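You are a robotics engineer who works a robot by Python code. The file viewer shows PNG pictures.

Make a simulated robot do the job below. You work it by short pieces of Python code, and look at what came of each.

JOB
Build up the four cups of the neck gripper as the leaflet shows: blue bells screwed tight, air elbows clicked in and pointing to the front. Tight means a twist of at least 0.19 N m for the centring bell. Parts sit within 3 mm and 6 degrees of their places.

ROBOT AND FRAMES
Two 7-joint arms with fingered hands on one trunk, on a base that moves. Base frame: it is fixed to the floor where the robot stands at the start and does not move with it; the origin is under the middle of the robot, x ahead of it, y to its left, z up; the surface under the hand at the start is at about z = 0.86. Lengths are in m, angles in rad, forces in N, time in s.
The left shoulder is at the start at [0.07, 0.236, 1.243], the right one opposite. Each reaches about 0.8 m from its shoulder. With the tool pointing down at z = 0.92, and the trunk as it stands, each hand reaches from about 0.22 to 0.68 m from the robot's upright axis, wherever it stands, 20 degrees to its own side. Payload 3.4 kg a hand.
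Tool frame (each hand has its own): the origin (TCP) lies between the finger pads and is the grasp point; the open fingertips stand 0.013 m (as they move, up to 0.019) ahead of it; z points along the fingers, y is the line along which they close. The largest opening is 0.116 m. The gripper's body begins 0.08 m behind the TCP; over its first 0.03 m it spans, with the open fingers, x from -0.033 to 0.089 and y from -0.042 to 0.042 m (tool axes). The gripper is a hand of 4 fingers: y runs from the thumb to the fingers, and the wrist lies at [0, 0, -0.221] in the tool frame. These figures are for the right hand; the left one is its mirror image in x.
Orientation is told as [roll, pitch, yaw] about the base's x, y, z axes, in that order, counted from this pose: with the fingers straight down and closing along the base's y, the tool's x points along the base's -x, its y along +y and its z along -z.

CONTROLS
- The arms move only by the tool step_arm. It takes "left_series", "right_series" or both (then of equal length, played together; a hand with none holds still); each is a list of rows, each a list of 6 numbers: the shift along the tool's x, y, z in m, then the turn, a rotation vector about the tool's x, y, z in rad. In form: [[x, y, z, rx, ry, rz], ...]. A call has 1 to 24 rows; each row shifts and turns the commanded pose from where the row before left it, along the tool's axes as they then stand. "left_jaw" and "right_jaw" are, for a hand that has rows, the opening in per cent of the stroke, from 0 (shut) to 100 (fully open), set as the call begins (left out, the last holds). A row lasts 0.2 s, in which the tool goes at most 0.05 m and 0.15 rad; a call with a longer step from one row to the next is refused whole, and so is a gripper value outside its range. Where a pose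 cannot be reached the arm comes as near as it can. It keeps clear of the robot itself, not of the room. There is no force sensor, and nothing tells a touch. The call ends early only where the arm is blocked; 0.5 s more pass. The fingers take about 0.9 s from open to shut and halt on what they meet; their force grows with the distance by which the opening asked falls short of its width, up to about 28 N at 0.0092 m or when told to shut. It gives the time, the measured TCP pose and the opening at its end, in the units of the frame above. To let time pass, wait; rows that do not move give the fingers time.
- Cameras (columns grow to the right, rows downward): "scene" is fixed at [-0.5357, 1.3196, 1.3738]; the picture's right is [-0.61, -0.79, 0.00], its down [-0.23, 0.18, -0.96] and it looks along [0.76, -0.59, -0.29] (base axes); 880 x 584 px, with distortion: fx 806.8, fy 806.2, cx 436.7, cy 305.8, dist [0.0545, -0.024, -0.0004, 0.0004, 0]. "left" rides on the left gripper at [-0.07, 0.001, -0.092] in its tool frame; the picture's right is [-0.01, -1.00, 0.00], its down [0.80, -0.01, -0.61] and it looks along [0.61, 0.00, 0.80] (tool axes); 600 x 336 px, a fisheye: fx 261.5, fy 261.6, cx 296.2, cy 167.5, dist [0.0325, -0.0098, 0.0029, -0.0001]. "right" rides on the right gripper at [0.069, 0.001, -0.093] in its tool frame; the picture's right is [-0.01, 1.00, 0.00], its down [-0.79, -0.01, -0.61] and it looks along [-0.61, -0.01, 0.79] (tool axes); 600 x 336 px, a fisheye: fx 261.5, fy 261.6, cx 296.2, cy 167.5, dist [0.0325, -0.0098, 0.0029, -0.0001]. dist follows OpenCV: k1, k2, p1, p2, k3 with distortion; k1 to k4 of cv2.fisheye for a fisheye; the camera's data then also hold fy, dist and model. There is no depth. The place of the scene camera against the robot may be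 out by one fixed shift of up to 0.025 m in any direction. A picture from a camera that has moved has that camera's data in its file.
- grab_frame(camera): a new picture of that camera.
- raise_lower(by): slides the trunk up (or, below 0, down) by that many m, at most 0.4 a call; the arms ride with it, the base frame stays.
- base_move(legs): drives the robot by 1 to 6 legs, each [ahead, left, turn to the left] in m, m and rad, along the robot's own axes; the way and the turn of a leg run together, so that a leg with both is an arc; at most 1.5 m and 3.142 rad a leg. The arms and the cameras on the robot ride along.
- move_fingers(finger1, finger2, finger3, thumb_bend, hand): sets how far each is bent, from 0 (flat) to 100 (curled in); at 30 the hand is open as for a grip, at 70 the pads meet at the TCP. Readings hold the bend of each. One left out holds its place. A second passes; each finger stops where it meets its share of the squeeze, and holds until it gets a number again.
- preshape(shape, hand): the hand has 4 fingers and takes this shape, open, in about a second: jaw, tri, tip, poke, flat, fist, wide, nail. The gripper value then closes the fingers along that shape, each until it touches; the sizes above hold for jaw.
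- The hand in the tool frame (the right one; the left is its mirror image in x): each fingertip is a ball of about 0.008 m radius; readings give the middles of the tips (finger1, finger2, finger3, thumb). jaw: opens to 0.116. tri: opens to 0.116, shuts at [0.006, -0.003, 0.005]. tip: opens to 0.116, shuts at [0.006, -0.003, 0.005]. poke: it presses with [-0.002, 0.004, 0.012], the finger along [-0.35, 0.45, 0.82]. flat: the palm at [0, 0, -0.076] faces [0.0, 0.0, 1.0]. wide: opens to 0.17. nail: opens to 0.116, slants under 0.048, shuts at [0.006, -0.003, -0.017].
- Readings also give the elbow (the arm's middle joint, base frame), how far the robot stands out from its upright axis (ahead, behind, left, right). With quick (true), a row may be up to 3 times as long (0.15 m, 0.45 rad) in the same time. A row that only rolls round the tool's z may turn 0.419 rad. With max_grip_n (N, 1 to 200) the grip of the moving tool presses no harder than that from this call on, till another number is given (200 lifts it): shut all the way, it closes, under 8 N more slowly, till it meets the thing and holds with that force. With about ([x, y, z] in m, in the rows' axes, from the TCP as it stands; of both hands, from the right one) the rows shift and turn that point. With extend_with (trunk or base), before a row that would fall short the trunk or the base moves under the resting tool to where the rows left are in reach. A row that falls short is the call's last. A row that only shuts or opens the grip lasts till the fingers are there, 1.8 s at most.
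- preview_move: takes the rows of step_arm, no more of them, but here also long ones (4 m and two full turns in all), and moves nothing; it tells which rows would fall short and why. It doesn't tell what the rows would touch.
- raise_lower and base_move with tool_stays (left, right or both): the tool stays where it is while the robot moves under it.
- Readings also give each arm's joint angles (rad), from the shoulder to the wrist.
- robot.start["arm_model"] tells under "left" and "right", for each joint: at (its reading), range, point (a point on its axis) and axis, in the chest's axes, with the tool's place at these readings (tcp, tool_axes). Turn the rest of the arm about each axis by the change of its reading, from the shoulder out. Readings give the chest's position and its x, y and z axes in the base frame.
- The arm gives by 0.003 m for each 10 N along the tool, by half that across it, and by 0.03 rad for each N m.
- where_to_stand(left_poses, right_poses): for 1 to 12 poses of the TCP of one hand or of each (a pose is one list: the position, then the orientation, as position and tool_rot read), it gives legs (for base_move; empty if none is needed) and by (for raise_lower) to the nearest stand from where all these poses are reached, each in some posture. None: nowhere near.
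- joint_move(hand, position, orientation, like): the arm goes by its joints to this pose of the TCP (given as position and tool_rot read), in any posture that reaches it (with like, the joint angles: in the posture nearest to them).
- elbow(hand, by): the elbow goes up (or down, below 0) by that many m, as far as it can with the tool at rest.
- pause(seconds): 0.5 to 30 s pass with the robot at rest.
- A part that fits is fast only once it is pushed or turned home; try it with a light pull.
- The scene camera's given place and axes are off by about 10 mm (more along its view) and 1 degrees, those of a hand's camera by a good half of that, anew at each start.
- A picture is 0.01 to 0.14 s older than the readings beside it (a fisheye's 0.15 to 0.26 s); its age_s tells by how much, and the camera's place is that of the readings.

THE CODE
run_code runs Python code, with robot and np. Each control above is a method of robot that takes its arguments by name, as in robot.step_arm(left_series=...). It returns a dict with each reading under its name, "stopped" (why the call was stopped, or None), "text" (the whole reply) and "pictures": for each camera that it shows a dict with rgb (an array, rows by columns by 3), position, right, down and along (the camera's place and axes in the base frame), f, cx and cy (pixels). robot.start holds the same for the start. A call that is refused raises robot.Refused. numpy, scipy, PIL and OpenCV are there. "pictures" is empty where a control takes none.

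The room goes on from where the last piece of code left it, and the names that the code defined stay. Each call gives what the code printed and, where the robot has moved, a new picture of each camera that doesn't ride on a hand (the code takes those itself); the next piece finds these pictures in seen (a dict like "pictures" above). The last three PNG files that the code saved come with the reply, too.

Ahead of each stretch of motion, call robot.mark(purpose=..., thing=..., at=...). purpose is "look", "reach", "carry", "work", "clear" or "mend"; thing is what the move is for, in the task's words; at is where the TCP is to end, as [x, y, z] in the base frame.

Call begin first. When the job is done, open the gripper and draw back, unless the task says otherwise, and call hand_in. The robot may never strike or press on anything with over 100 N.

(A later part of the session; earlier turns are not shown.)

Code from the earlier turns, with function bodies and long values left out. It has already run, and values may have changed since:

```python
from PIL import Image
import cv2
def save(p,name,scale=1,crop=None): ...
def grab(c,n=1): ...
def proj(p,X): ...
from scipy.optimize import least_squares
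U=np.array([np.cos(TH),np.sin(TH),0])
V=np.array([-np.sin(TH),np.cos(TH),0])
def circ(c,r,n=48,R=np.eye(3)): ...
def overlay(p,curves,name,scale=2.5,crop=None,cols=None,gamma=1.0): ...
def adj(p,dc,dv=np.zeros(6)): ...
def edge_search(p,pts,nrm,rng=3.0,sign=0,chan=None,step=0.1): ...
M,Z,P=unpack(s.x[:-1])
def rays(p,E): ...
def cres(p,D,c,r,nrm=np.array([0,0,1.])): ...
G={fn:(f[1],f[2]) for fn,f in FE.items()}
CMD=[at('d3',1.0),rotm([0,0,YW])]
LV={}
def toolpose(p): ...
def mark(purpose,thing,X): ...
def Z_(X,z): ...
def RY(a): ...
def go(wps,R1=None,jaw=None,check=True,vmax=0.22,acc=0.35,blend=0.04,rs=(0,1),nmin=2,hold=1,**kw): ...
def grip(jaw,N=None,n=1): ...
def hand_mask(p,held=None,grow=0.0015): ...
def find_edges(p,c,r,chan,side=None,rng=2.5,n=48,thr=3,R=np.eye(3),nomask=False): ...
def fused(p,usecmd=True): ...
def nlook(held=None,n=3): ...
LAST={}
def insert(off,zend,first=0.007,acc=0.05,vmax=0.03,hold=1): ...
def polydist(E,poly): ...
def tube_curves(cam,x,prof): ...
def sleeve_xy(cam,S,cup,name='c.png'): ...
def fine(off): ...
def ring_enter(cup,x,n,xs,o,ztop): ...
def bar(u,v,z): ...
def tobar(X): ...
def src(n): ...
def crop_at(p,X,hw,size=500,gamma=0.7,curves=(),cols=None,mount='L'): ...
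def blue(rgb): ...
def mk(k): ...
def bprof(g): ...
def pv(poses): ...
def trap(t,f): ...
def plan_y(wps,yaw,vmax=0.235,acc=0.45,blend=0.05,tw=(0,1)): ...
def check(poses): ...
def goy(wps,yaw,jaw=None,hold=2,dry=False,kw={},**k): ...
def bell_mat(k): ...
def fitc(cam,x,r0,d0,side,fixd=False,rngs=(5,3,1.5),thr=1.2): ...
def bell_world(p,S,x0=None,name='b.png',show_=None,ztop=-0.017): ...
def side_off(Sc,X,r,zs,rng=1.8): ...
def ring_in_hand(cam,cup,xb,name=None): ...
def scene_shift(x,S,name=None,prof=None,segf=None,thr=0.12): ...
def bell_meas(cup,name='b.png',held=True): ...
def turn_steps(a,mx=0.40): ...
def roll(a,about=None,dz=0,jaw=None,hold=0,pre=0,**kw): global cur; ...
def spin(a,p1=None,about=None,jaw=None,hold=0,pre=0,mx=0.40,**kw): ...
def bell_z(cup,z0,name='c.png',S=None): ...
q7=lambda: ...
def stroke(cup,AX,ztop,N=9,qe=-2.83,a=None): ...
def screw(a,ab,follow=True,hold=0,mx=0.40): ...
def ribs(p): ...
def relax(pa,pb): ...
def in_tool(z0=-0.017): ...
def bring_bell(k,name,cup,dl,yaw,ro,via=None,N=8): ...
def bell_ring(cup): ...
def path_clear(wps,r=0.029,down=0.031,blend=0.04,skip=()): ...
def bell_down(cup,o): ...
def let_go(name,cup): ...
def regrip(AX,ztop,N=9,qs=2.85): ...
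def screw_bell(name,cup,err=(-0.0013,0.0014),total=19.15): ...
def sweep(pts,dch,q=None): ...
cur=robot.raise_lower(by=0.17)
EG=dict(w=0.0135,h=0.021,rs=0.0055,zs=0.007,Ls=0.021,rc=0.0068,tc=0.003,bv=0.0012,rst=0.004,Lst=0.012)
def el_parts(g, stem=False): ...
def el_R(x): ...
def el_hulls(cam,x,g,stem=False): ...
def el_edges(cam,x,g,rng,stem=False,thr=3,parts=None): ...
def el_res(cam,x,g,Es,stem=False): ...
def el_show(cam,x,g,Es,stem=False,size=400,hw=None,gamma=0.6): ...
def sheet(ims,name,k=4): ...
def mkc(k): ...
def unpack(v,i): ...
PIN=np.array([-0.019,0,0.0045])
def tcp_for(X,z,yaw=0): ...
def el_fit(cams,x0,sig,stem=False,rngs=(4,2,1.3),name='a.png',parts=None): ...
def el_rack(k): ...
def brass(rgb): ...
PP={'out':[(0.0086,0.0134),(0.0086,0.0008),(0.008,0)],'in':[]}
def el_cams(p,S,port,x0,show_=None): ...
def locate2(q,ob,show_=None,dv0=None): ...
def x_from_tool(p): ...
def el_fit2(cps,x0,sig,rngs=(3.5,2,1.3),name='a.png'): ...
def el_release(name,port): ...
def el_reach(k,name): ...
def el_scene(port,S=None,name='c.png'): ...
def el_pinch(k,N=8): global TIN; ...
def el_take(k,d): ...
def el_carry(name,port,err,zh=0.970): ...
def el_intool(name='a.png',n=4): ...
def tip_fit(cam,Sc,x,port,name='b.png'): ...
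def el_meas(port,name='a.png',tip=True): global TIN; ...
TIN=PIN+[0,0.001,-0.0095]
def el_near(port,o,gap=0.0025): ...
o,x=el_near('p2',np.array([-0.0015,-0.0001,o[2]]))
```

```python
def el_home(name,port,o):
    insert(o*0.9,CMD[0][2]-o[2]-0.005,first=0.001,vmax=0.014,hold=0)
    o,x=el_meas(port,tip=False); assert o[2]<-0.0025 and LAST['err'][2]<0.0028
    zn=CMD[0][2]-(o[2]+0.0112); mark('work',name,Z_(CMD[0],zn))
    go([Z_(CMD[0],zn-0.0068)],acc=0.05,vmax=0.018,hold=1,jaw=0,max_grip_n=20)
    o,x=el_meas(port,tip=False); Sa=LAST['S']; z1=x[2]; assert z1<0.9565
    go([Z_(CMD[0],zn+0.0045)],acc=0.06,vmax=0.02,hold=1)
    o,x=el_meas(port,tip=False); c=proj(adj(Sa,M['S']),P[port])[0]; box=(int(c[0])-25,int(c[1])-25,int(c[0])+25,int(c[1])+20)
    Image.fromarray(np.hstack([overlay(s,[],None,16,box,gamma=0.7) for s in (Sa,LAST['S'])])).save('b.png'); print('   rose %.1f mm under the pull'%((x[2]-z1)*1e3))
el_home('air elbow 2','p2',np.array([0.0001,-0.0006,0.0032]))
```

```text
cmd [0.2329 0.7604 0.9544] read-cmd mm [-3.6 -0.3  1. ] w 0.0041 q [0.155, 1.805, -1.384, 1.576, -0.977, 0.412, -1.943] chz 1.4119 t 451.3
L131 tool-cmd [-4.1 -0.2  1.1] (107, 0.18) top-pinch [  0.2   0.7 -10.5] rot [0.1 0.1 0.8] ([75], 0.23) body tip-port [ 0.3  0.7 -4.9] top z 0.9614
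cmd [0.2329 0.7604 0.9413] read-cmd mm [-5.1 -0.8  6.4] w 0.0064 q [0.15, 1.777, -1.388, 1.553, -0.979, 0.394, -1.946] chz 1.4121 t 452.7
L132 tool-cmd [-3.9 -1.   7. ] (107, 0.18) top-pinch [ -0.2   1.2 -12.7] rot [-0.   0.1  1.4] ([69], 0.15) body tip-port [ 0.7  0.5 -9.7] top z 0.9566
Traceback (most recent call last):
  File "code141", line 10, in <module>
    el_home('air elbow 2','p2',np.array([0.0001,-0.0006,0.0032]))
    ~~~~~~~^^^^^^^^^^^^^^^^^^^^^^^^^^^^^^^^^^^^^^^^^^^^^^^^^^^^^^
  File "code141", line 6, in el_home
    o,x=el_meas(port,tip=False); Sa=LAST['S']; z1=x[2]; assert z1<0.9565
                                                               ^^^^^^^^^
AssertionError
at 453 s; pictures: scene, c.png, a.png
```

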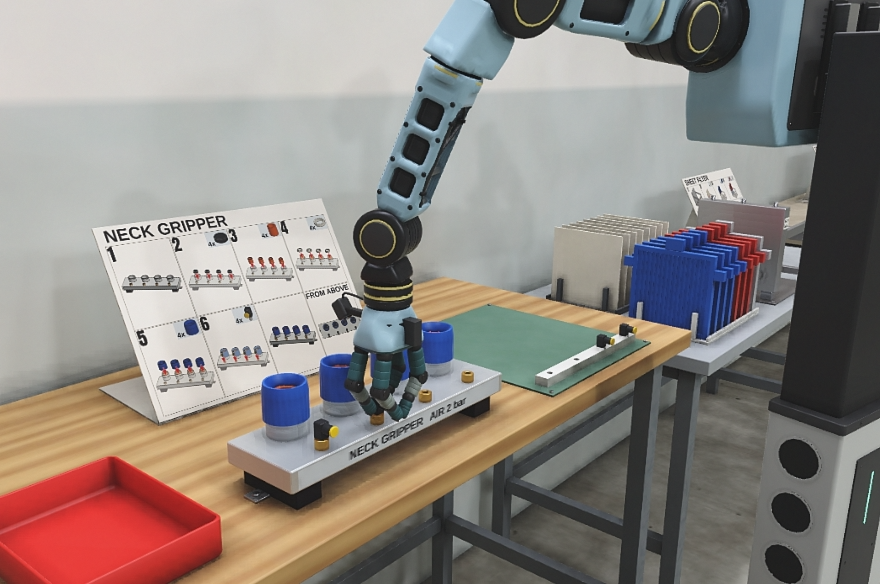

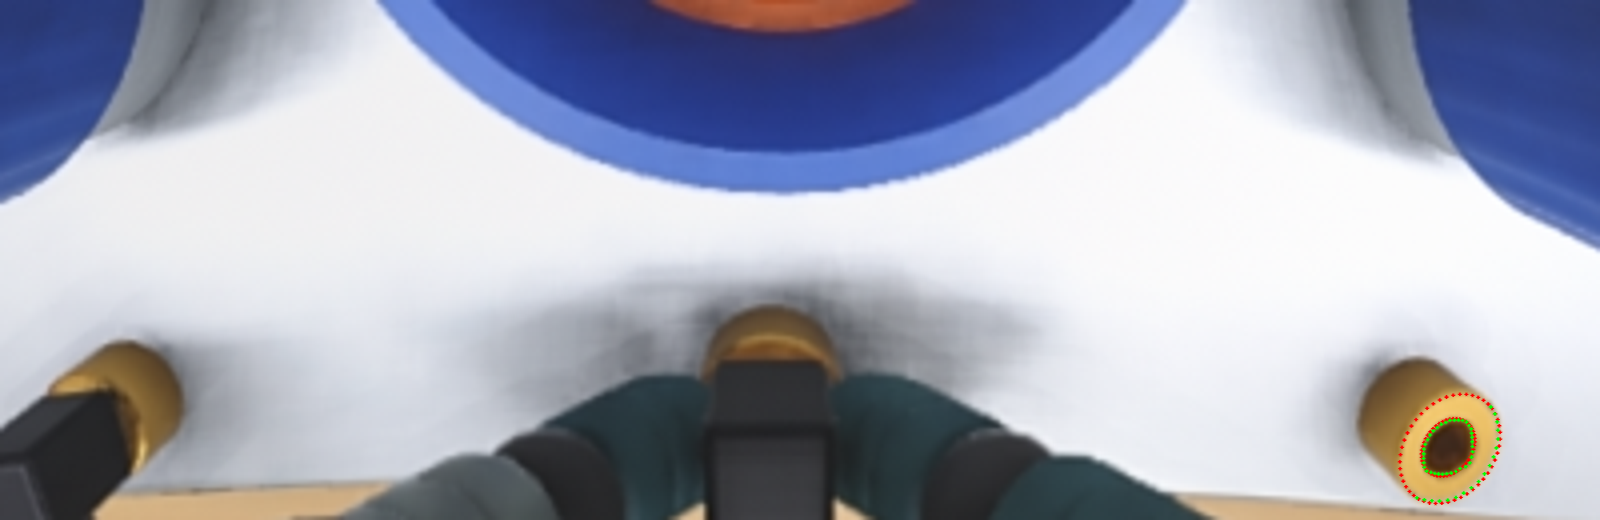

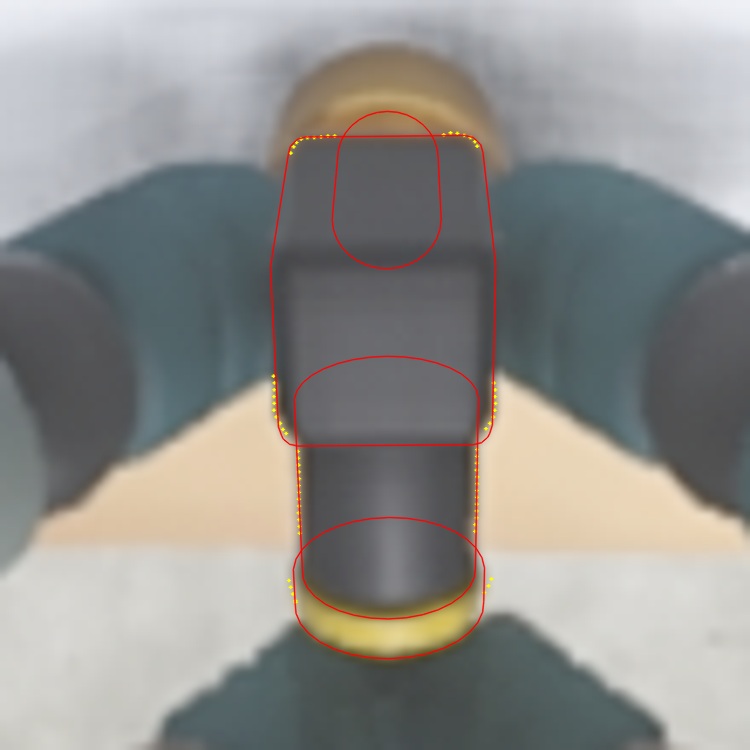

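```python
S=grab('scene',12); Sc=adj(S,M['S']); ims=[]
for port,z in [('p1',0.9549),('p2',0.9549)]:
    x=np.r_[P[port][:2],z,0,0,0]; ims.append(el_show(Sc,x,EG,[np.zeros((0,2))],False,750,20,gamma=0.7))
c=proj(Sc,P['p2'])[0]; ims.append(overlay(Sc,[],None,750/40,(int(c[0])-15,int(c[1])-28,int(c[0])+25,int(c[1])+12),gamma=0.7))
sheet(ims,'a.png',3)
ims=[overlay(LV[k],[],None,8,(255,50,335,190),gamma=0.6) for k in ['L119','L132']]; sheet(ims,'b.png',2); print(cur['left_fingertips'])
```

```text
[[-0.019, 0.0132, 0.0043], [0.0192, 0.0044, 0.0032], [0.0195, -0.0057, 0.0045], [-0.0196, -0.0099, 0.0041]]
at 453 s; pictures: b.png
```

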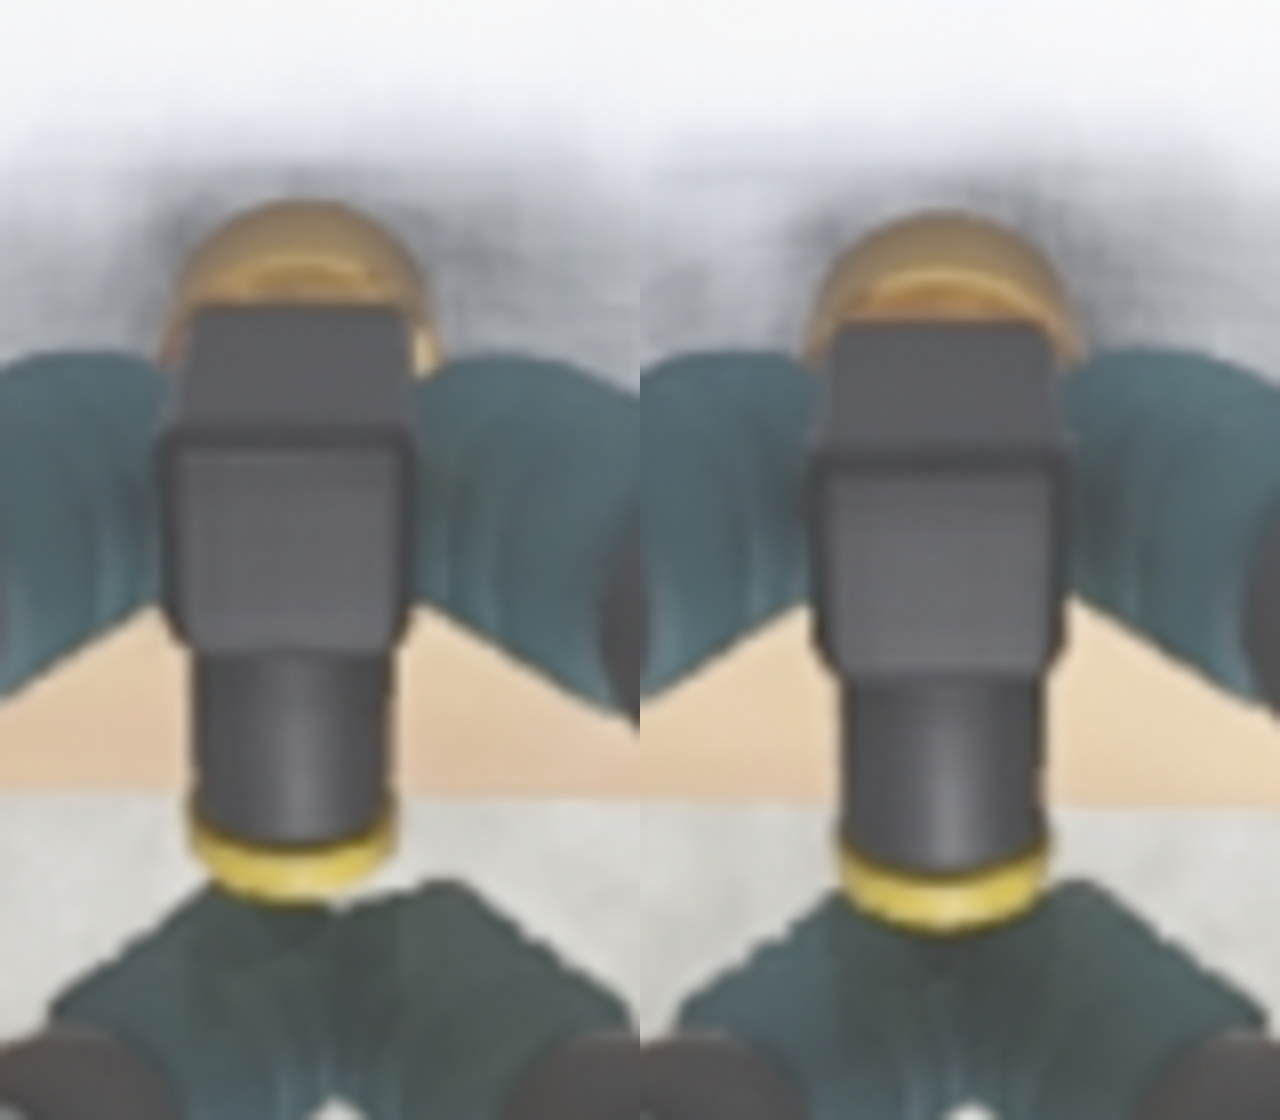

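```python
ims=[]
for port in ['p1','p2']:
    c=proj(Sc,P[port])[0]; b4=(int(c[0])-15,int(c[1])-24,int(c[0])+21,int(c[1])+14); im=overlay(Sc,[],None,20,b4,gamma=0.6)
    for z,col in [(0.9549,(255,0,0))]:
        h=el_hulls(Sc,np.r_[P[port][:2],z,0,0,0],EG)
        for a in (h[0],h[2]): cv2.polylines(im,[np.round((((a-b4[:2])+.5)*20-.5)*16).astype(np.int32)],True,col,1,cv2.LINE_AA,4)
    ims.append(im)
sheet(ims,'a.png',2)
```

```text
at 453 s; pictures: a.png
```

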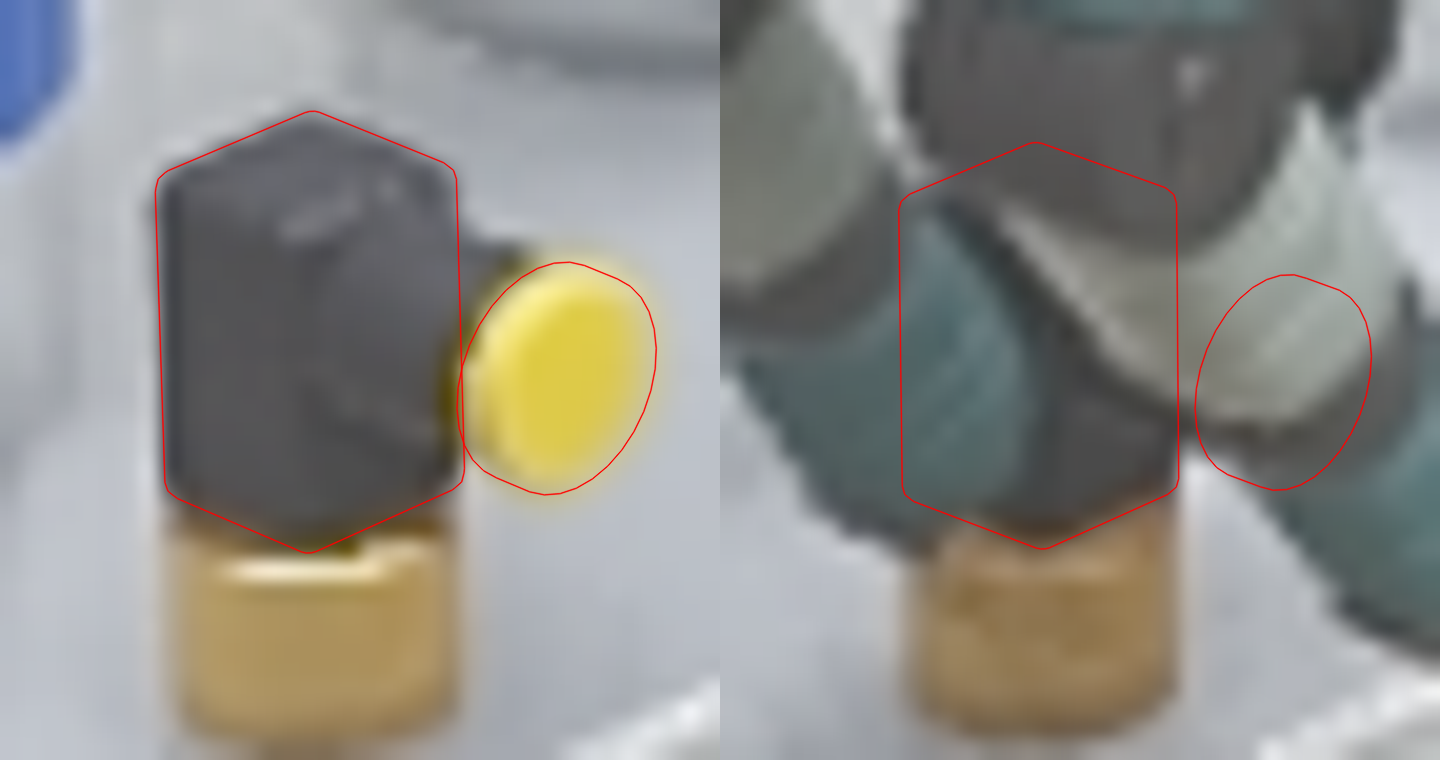

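```python
def gap_pic(port,Ss,name='b.png'):
    ims=[]
    for S in Ss:
        Sc=adj(S,M['S']); c=proj(Sc,P[port])[0]; b4=(int(c[0])-15,int(c[1])-24,int(c[0])+21,int(c[1])+14); im=overlay(Sc,[],None,20,b4,gamma=0.6)
        a=el_hulls(Sc,np.r_[P[port][:2],0.9549,0,0,0],EG)[0]; cv2.polylines(im,[np.round((((a-b4[:2])+.5)*20-.5)*16).astype(np.int32)],True,(255,0,0),1,cv2.LINE_AA,4); ims.append(im)
    sheet(ims,name,len(ims))
Sa=S
go([CMD[0]+[0,0,-0.003]],acc=0.05,vmax=0.015,hold=1,jaw=0,max_grip_n=26); print(cur['left_fingertips'])
o,x=el_meas('p2',tip=False); gap_pic('p2',[Sa,grab('scene',12)])
```

```text
cmd [0.2329 0.7604 0.9383] read-cmd mm [-5.1 -0.9  8.9] w 0.0065 q [0.15, 1.775, -1.391, 1.552, -0.977, 0.389, -1.948] chz 1.4121 t 453.6
[[-0.019, 0.0132, 0.0043], [0.0192, 0.0044, 0.0032], [0.0195, -0.0057, 0.0045], [-0.0194, -0.0101, 0.0022]]
L133 tool-cmd [-4.  -1.4  8.7] (107, 0.18) top-pinch [ -1.3   1.3 -14. ] rot [0.2 0.  1.8] ([62], 0.17) body tip-port [ 1.6  0.5 -9.7] top z 0.9566
at 454 s; pictures: scene, c.png, a.png, b.png
```

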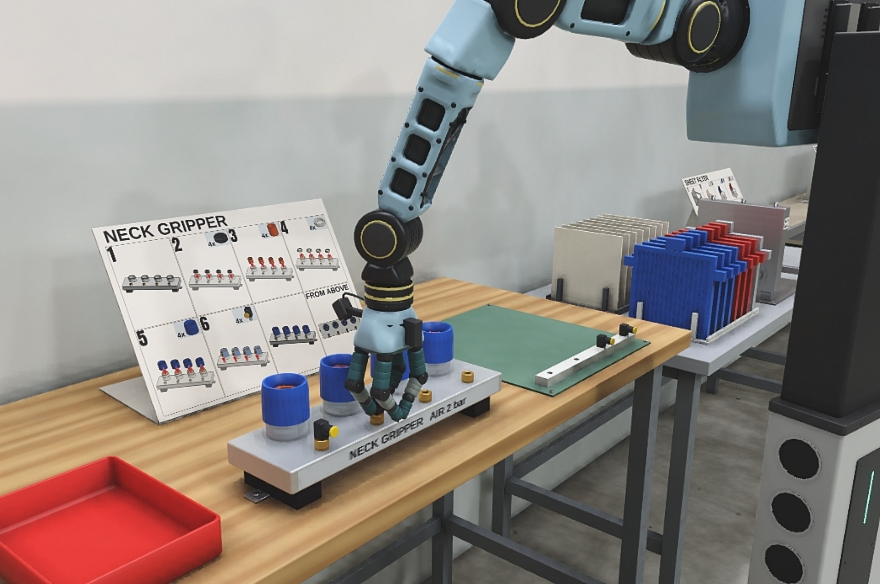

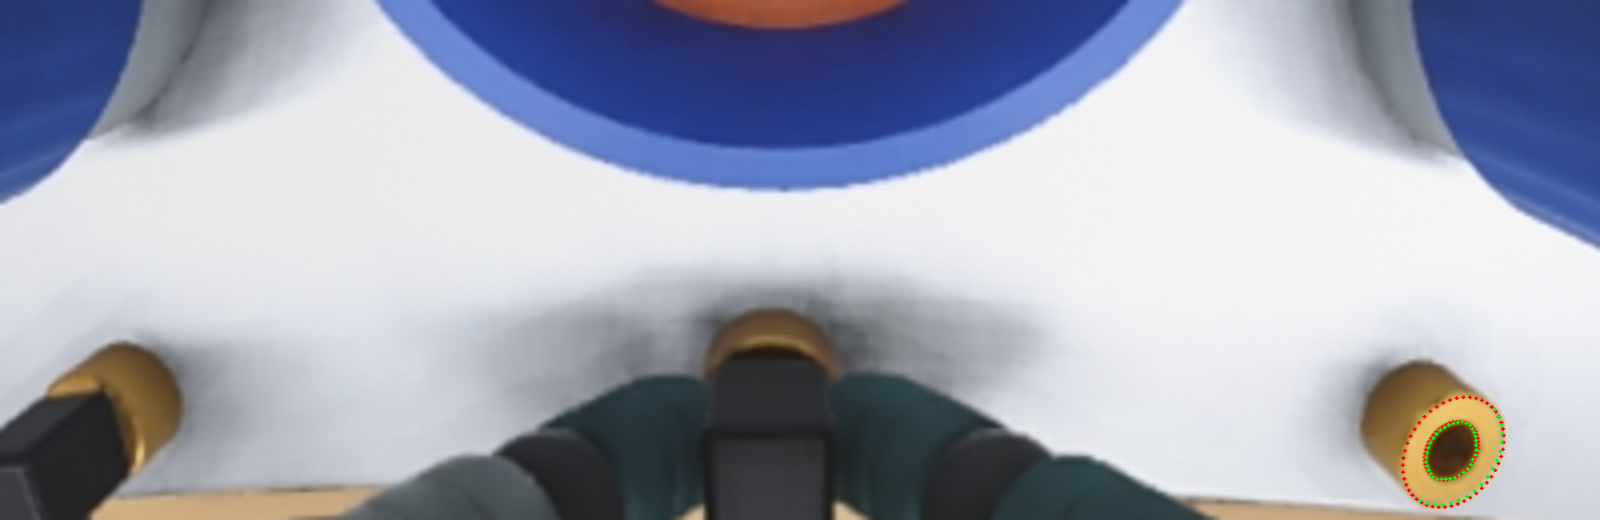

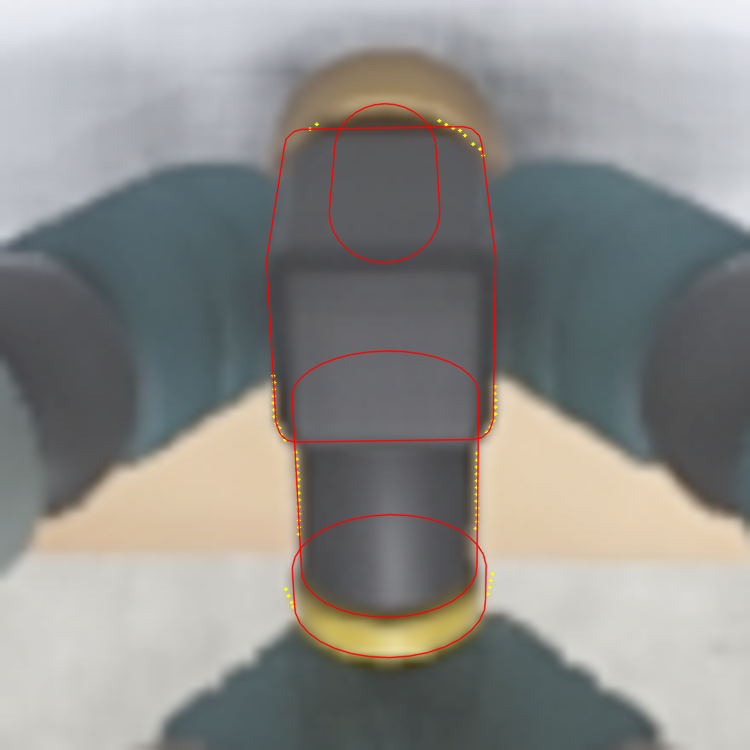

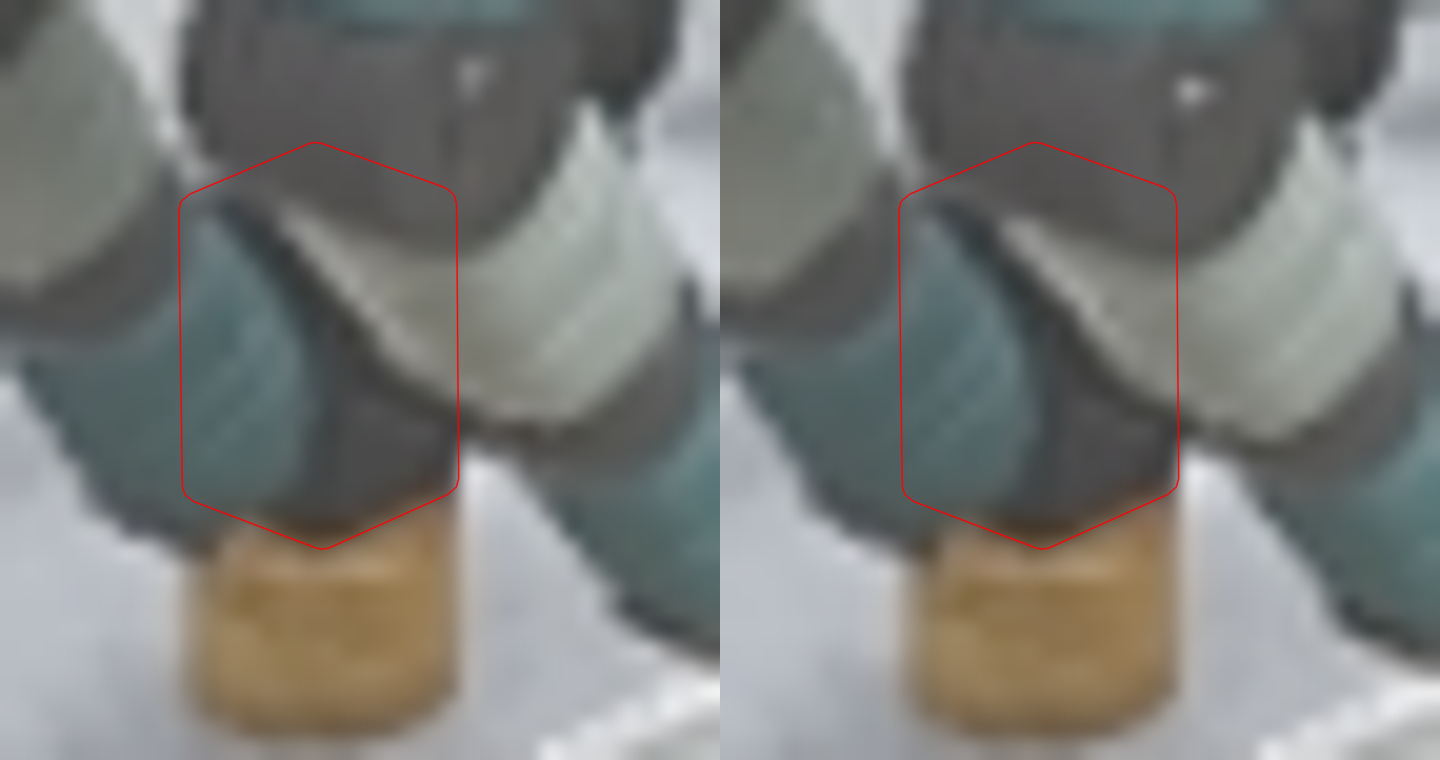

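```python
Sa=grab('scene',8)
go([Z_(CMD[0],0.9525)],acc=0.06,vmax=0.022,hold=1); print(cur['left_fingertips'])
o,x=el_meas('p2',tip=False); gap_pic('p2',[Sa,grab('scene',12)])
```

```text
cmd [0.2329 0.7604 0.9525] read-cmd mm [-4.   0.2  0.8] w 0.0061 q [0.152, 1.801, -1.384, 1.573, -0.977, 0.408, -1.944] chz 1.4128 t 455.1
[[-0.019, 0.0132, 0.0043], [0.0192, 0.0044, 0.0032], [0.0195, -0.0057, 0.0045], [-0.0178, -0.0101, 0.0038]]
L134 tool-cmd [-4.1 -0.3  0.1] (107, 0.18) top-pinch [ -0.2   1.4 -12.6] rot [ 0.1  0.1 -0.2] ([69], 0.12) body tip-port [ 0.5  1.4 -5.7] top z 0.9606
at 455 s; pictures: scene, c.png, a.png, b.png
```

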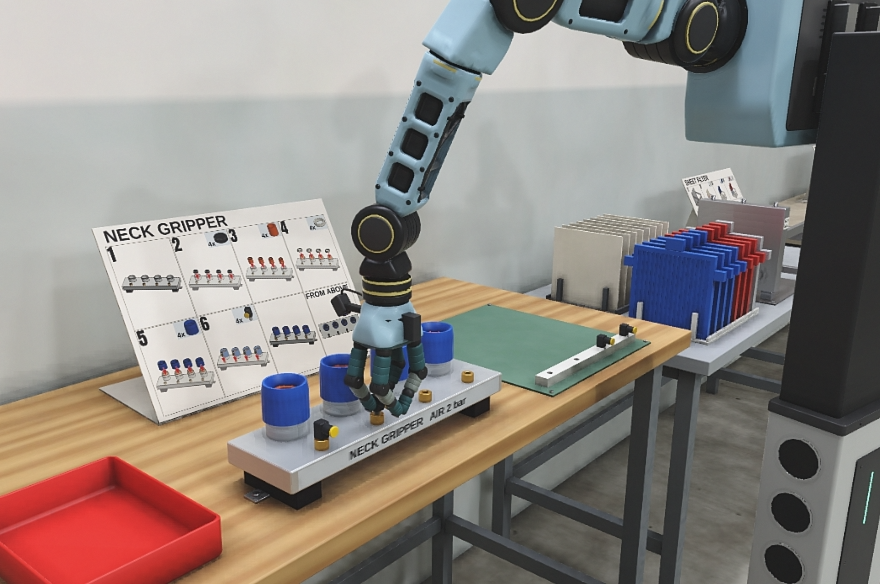

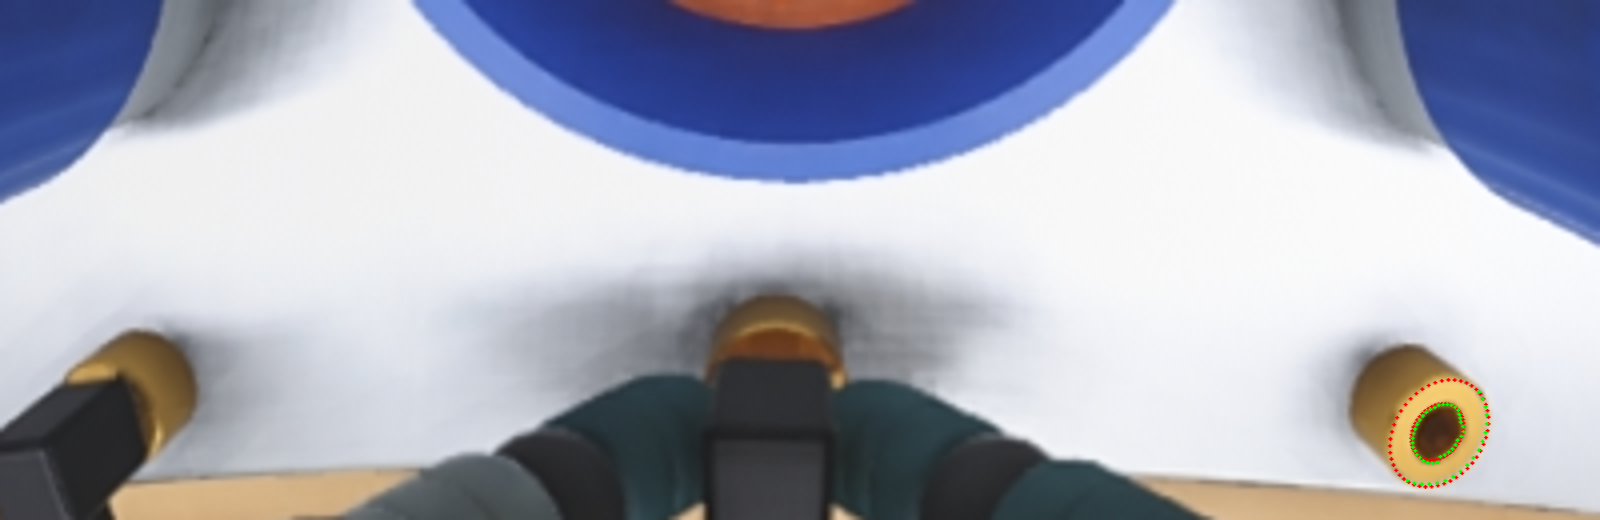

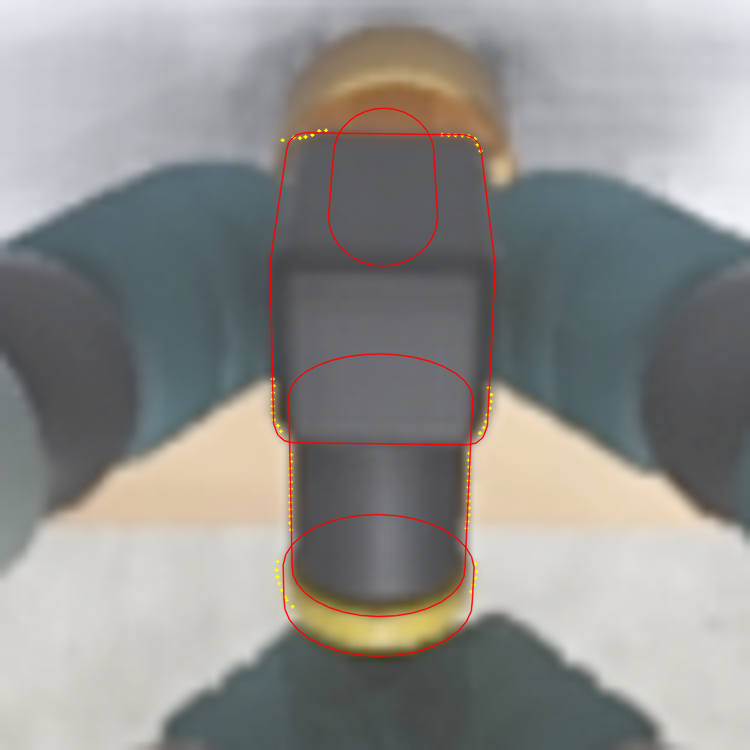

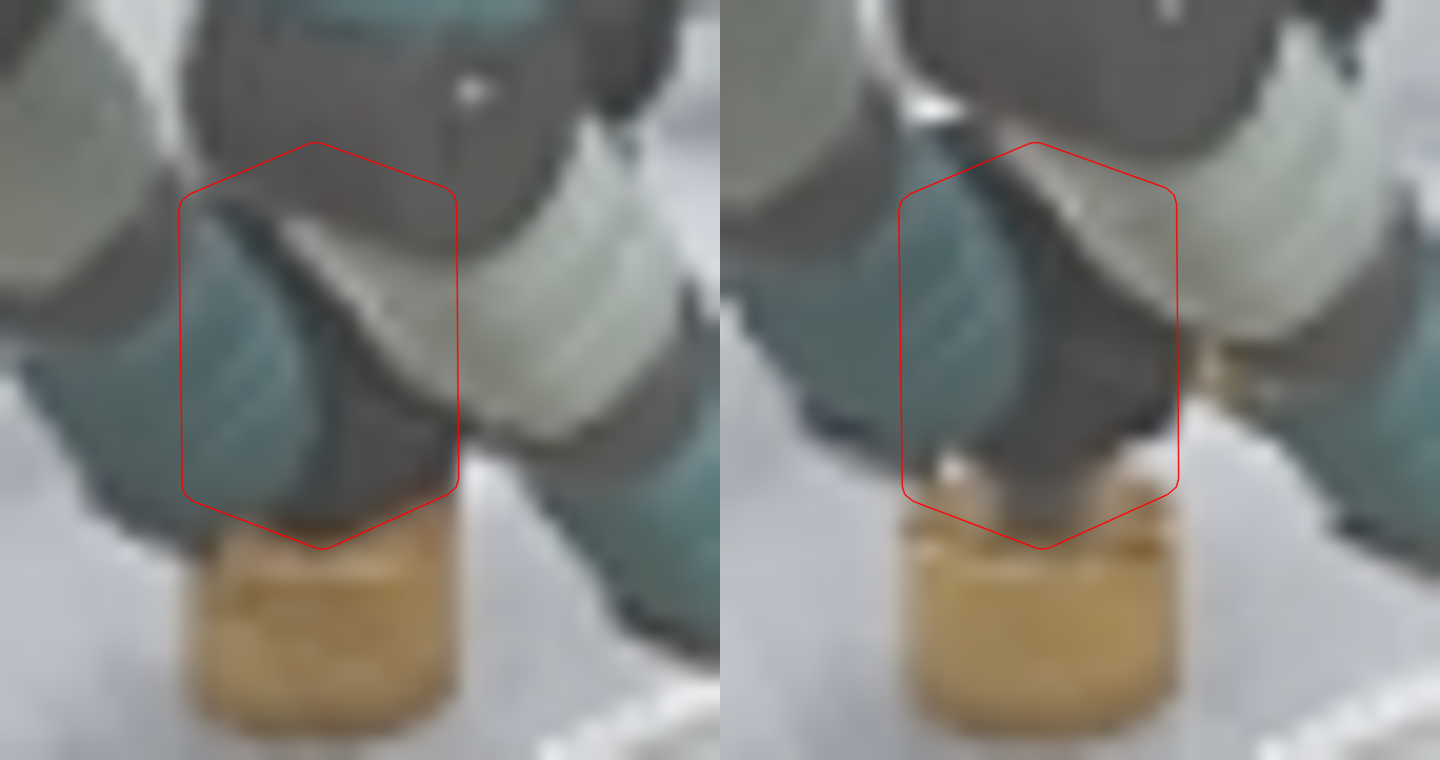

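```python
mark('mend','air elbow 2',Z_(CMD[0],0.954))
go([CMD[0]+[0,-0.0004,-0.0037]],acc=0.06,vmax=0.02,hold=0)
grip(20)
go([Z_(CMD[0]+[0,0.0004,0],0.9553)],acc=0.06,vmax=0.03,hold=1)
TIN=PIN+[0,0.001,-0.006]
o,x=el_meas('p2',tip=False); gap_pic('p2',[grab('scene',8)]); save(LAST['p'],'c.png',6,(200,40,400,200))
```

```text
cmd [0.2329 0.76   0.9488] read-cmd mm [-3.7 -0.3  0.1] w 0.0061 q [0.148, 1.789, -1.381, 1.564, -0.983, 0.407, -1.939] chz 1.4128 t 456.2
cmd [0.2329 0.76   0.9488] read-cmd mm [-4.2 -0.1 -0.2] w 0.023 q [0.148, 1.789, -1.384, 1.564, -0.981, 0.407, -1.941] chz 1.4128 t 457.3
  tips [[-0.0185, 0.019, 0.0039], [0.0191, 0.0192, 0.0045], [0.0191, -0.0188, 0.0042], [-0.018, -0.0201, 0.0046]] [62.0, 63.0, 63.0, 62.0]
cmd [0.2329 0.7604 0.9553] read-cmd mm [-4.1  0.3  1.9] w 0.0228 q [0.15, 1.812, -1.379, 1.585, -0.981, 0.41, -1.937] chz 1.4128 t 458.5
L135 tool-cmd [-3.7 -0.8  0.5] (107, 0.19) top-pinch [-1.4  1.2 -8. ] rot [ 0.9 -0.  -1.2] ([143], 0.22) body tip-port [ 2.1  1.3 -7.1] top z 0.9592
at 458 s; pictures: scene, a.png, b.png, c.png
```

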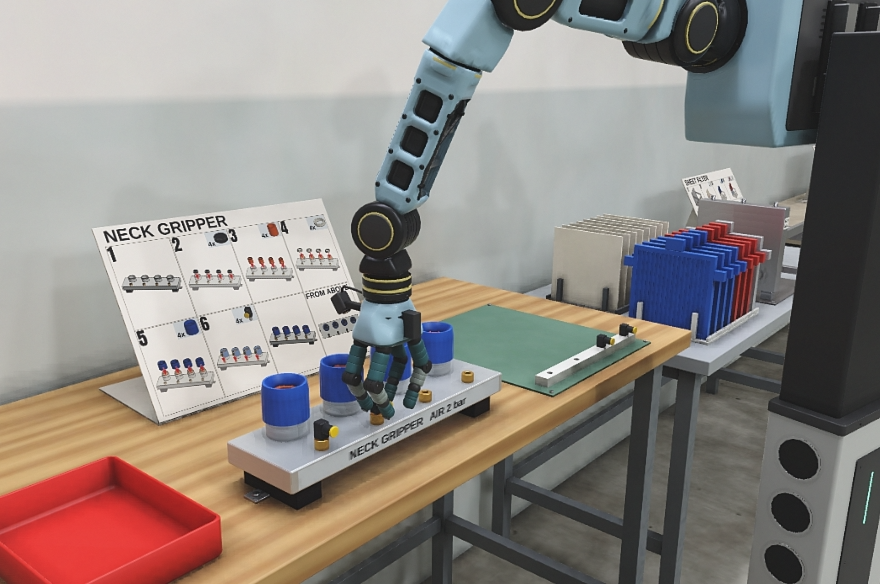

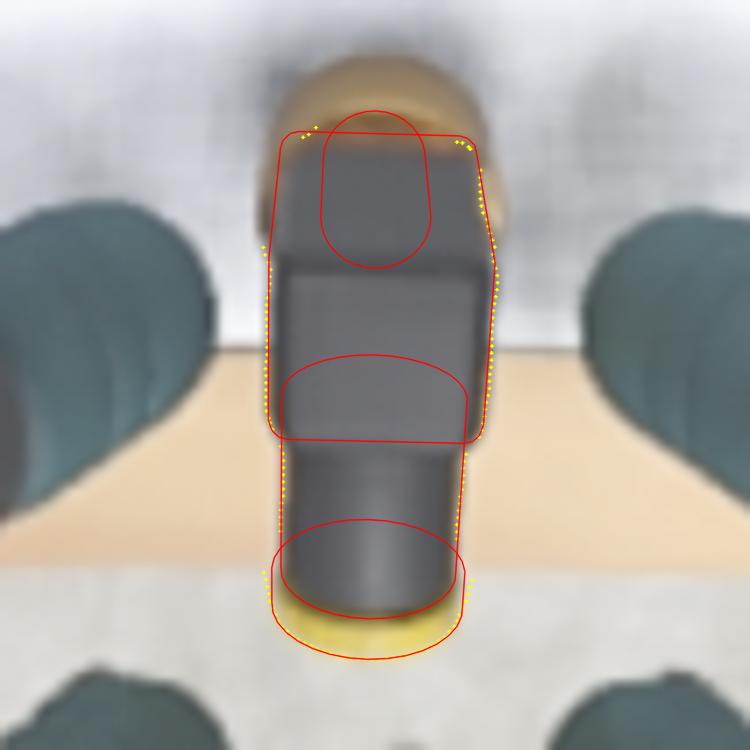

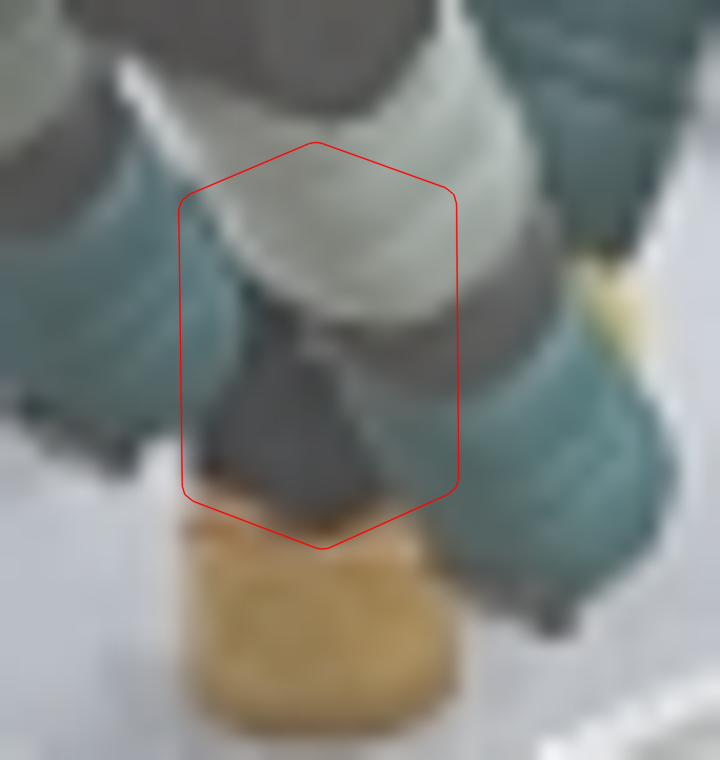

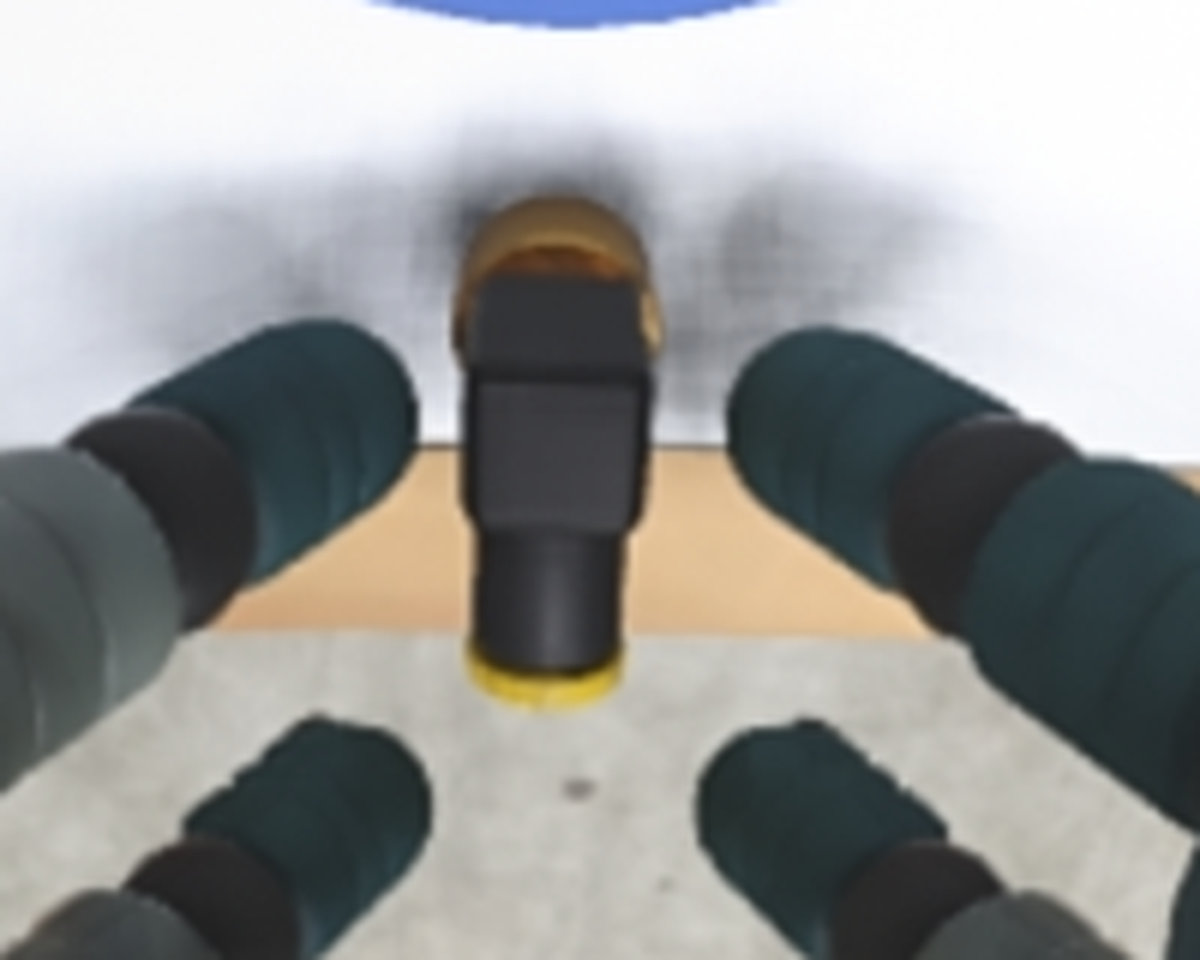

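```python
grip(0,9)
go([CMD[0]+[0,0,0.0125]],acc=0.08,vmax=0.03,hold=2)
TIN=PIN+[0,0.0012,-0.0057]
o,x=el_meas('p2')
```

```text
cmd [0.2329 0.7604 0.9553] read-cmd mm [-4.1  0.4  2. ] w 0.0083 q [0.15, 1.812, -1.379, 1.585, -0.981, 0.412, -1.937] chz 1.4128 t 459.7
  tips [[-0.0189, 0.015, 0.0047], [0.0183, 0.0085, 0.0052], [0.0195, -0.007, 0.0052], [-0.0185, -0.0137, 0.005]] [65.0, 70.0, 70.0, 66.0]
cmd [0.2329 0.7604 0.9678] read-cmd mm [-5.5 -1.   1. ] w 0.0077 q [0.159, 1.854, -1.384, 1.62, -0.967, 0.417, -1.946] chz 1.4128 t 461.1
L136 tool-cmd [-5.  -1.4  0.6] (129, 0.1) top-pinch [-1.4  0.8 -7.5] rot [-0.1 -0.2 -2. ] ([102], 0.21) body tip-port [ 1.  -0.1  5. ] top z 0.9713
   stem tip-port [ 0.32 -1.38  5.07] 0 22
at 461 s; pictures: scene, c.png, a.png, b.png
```

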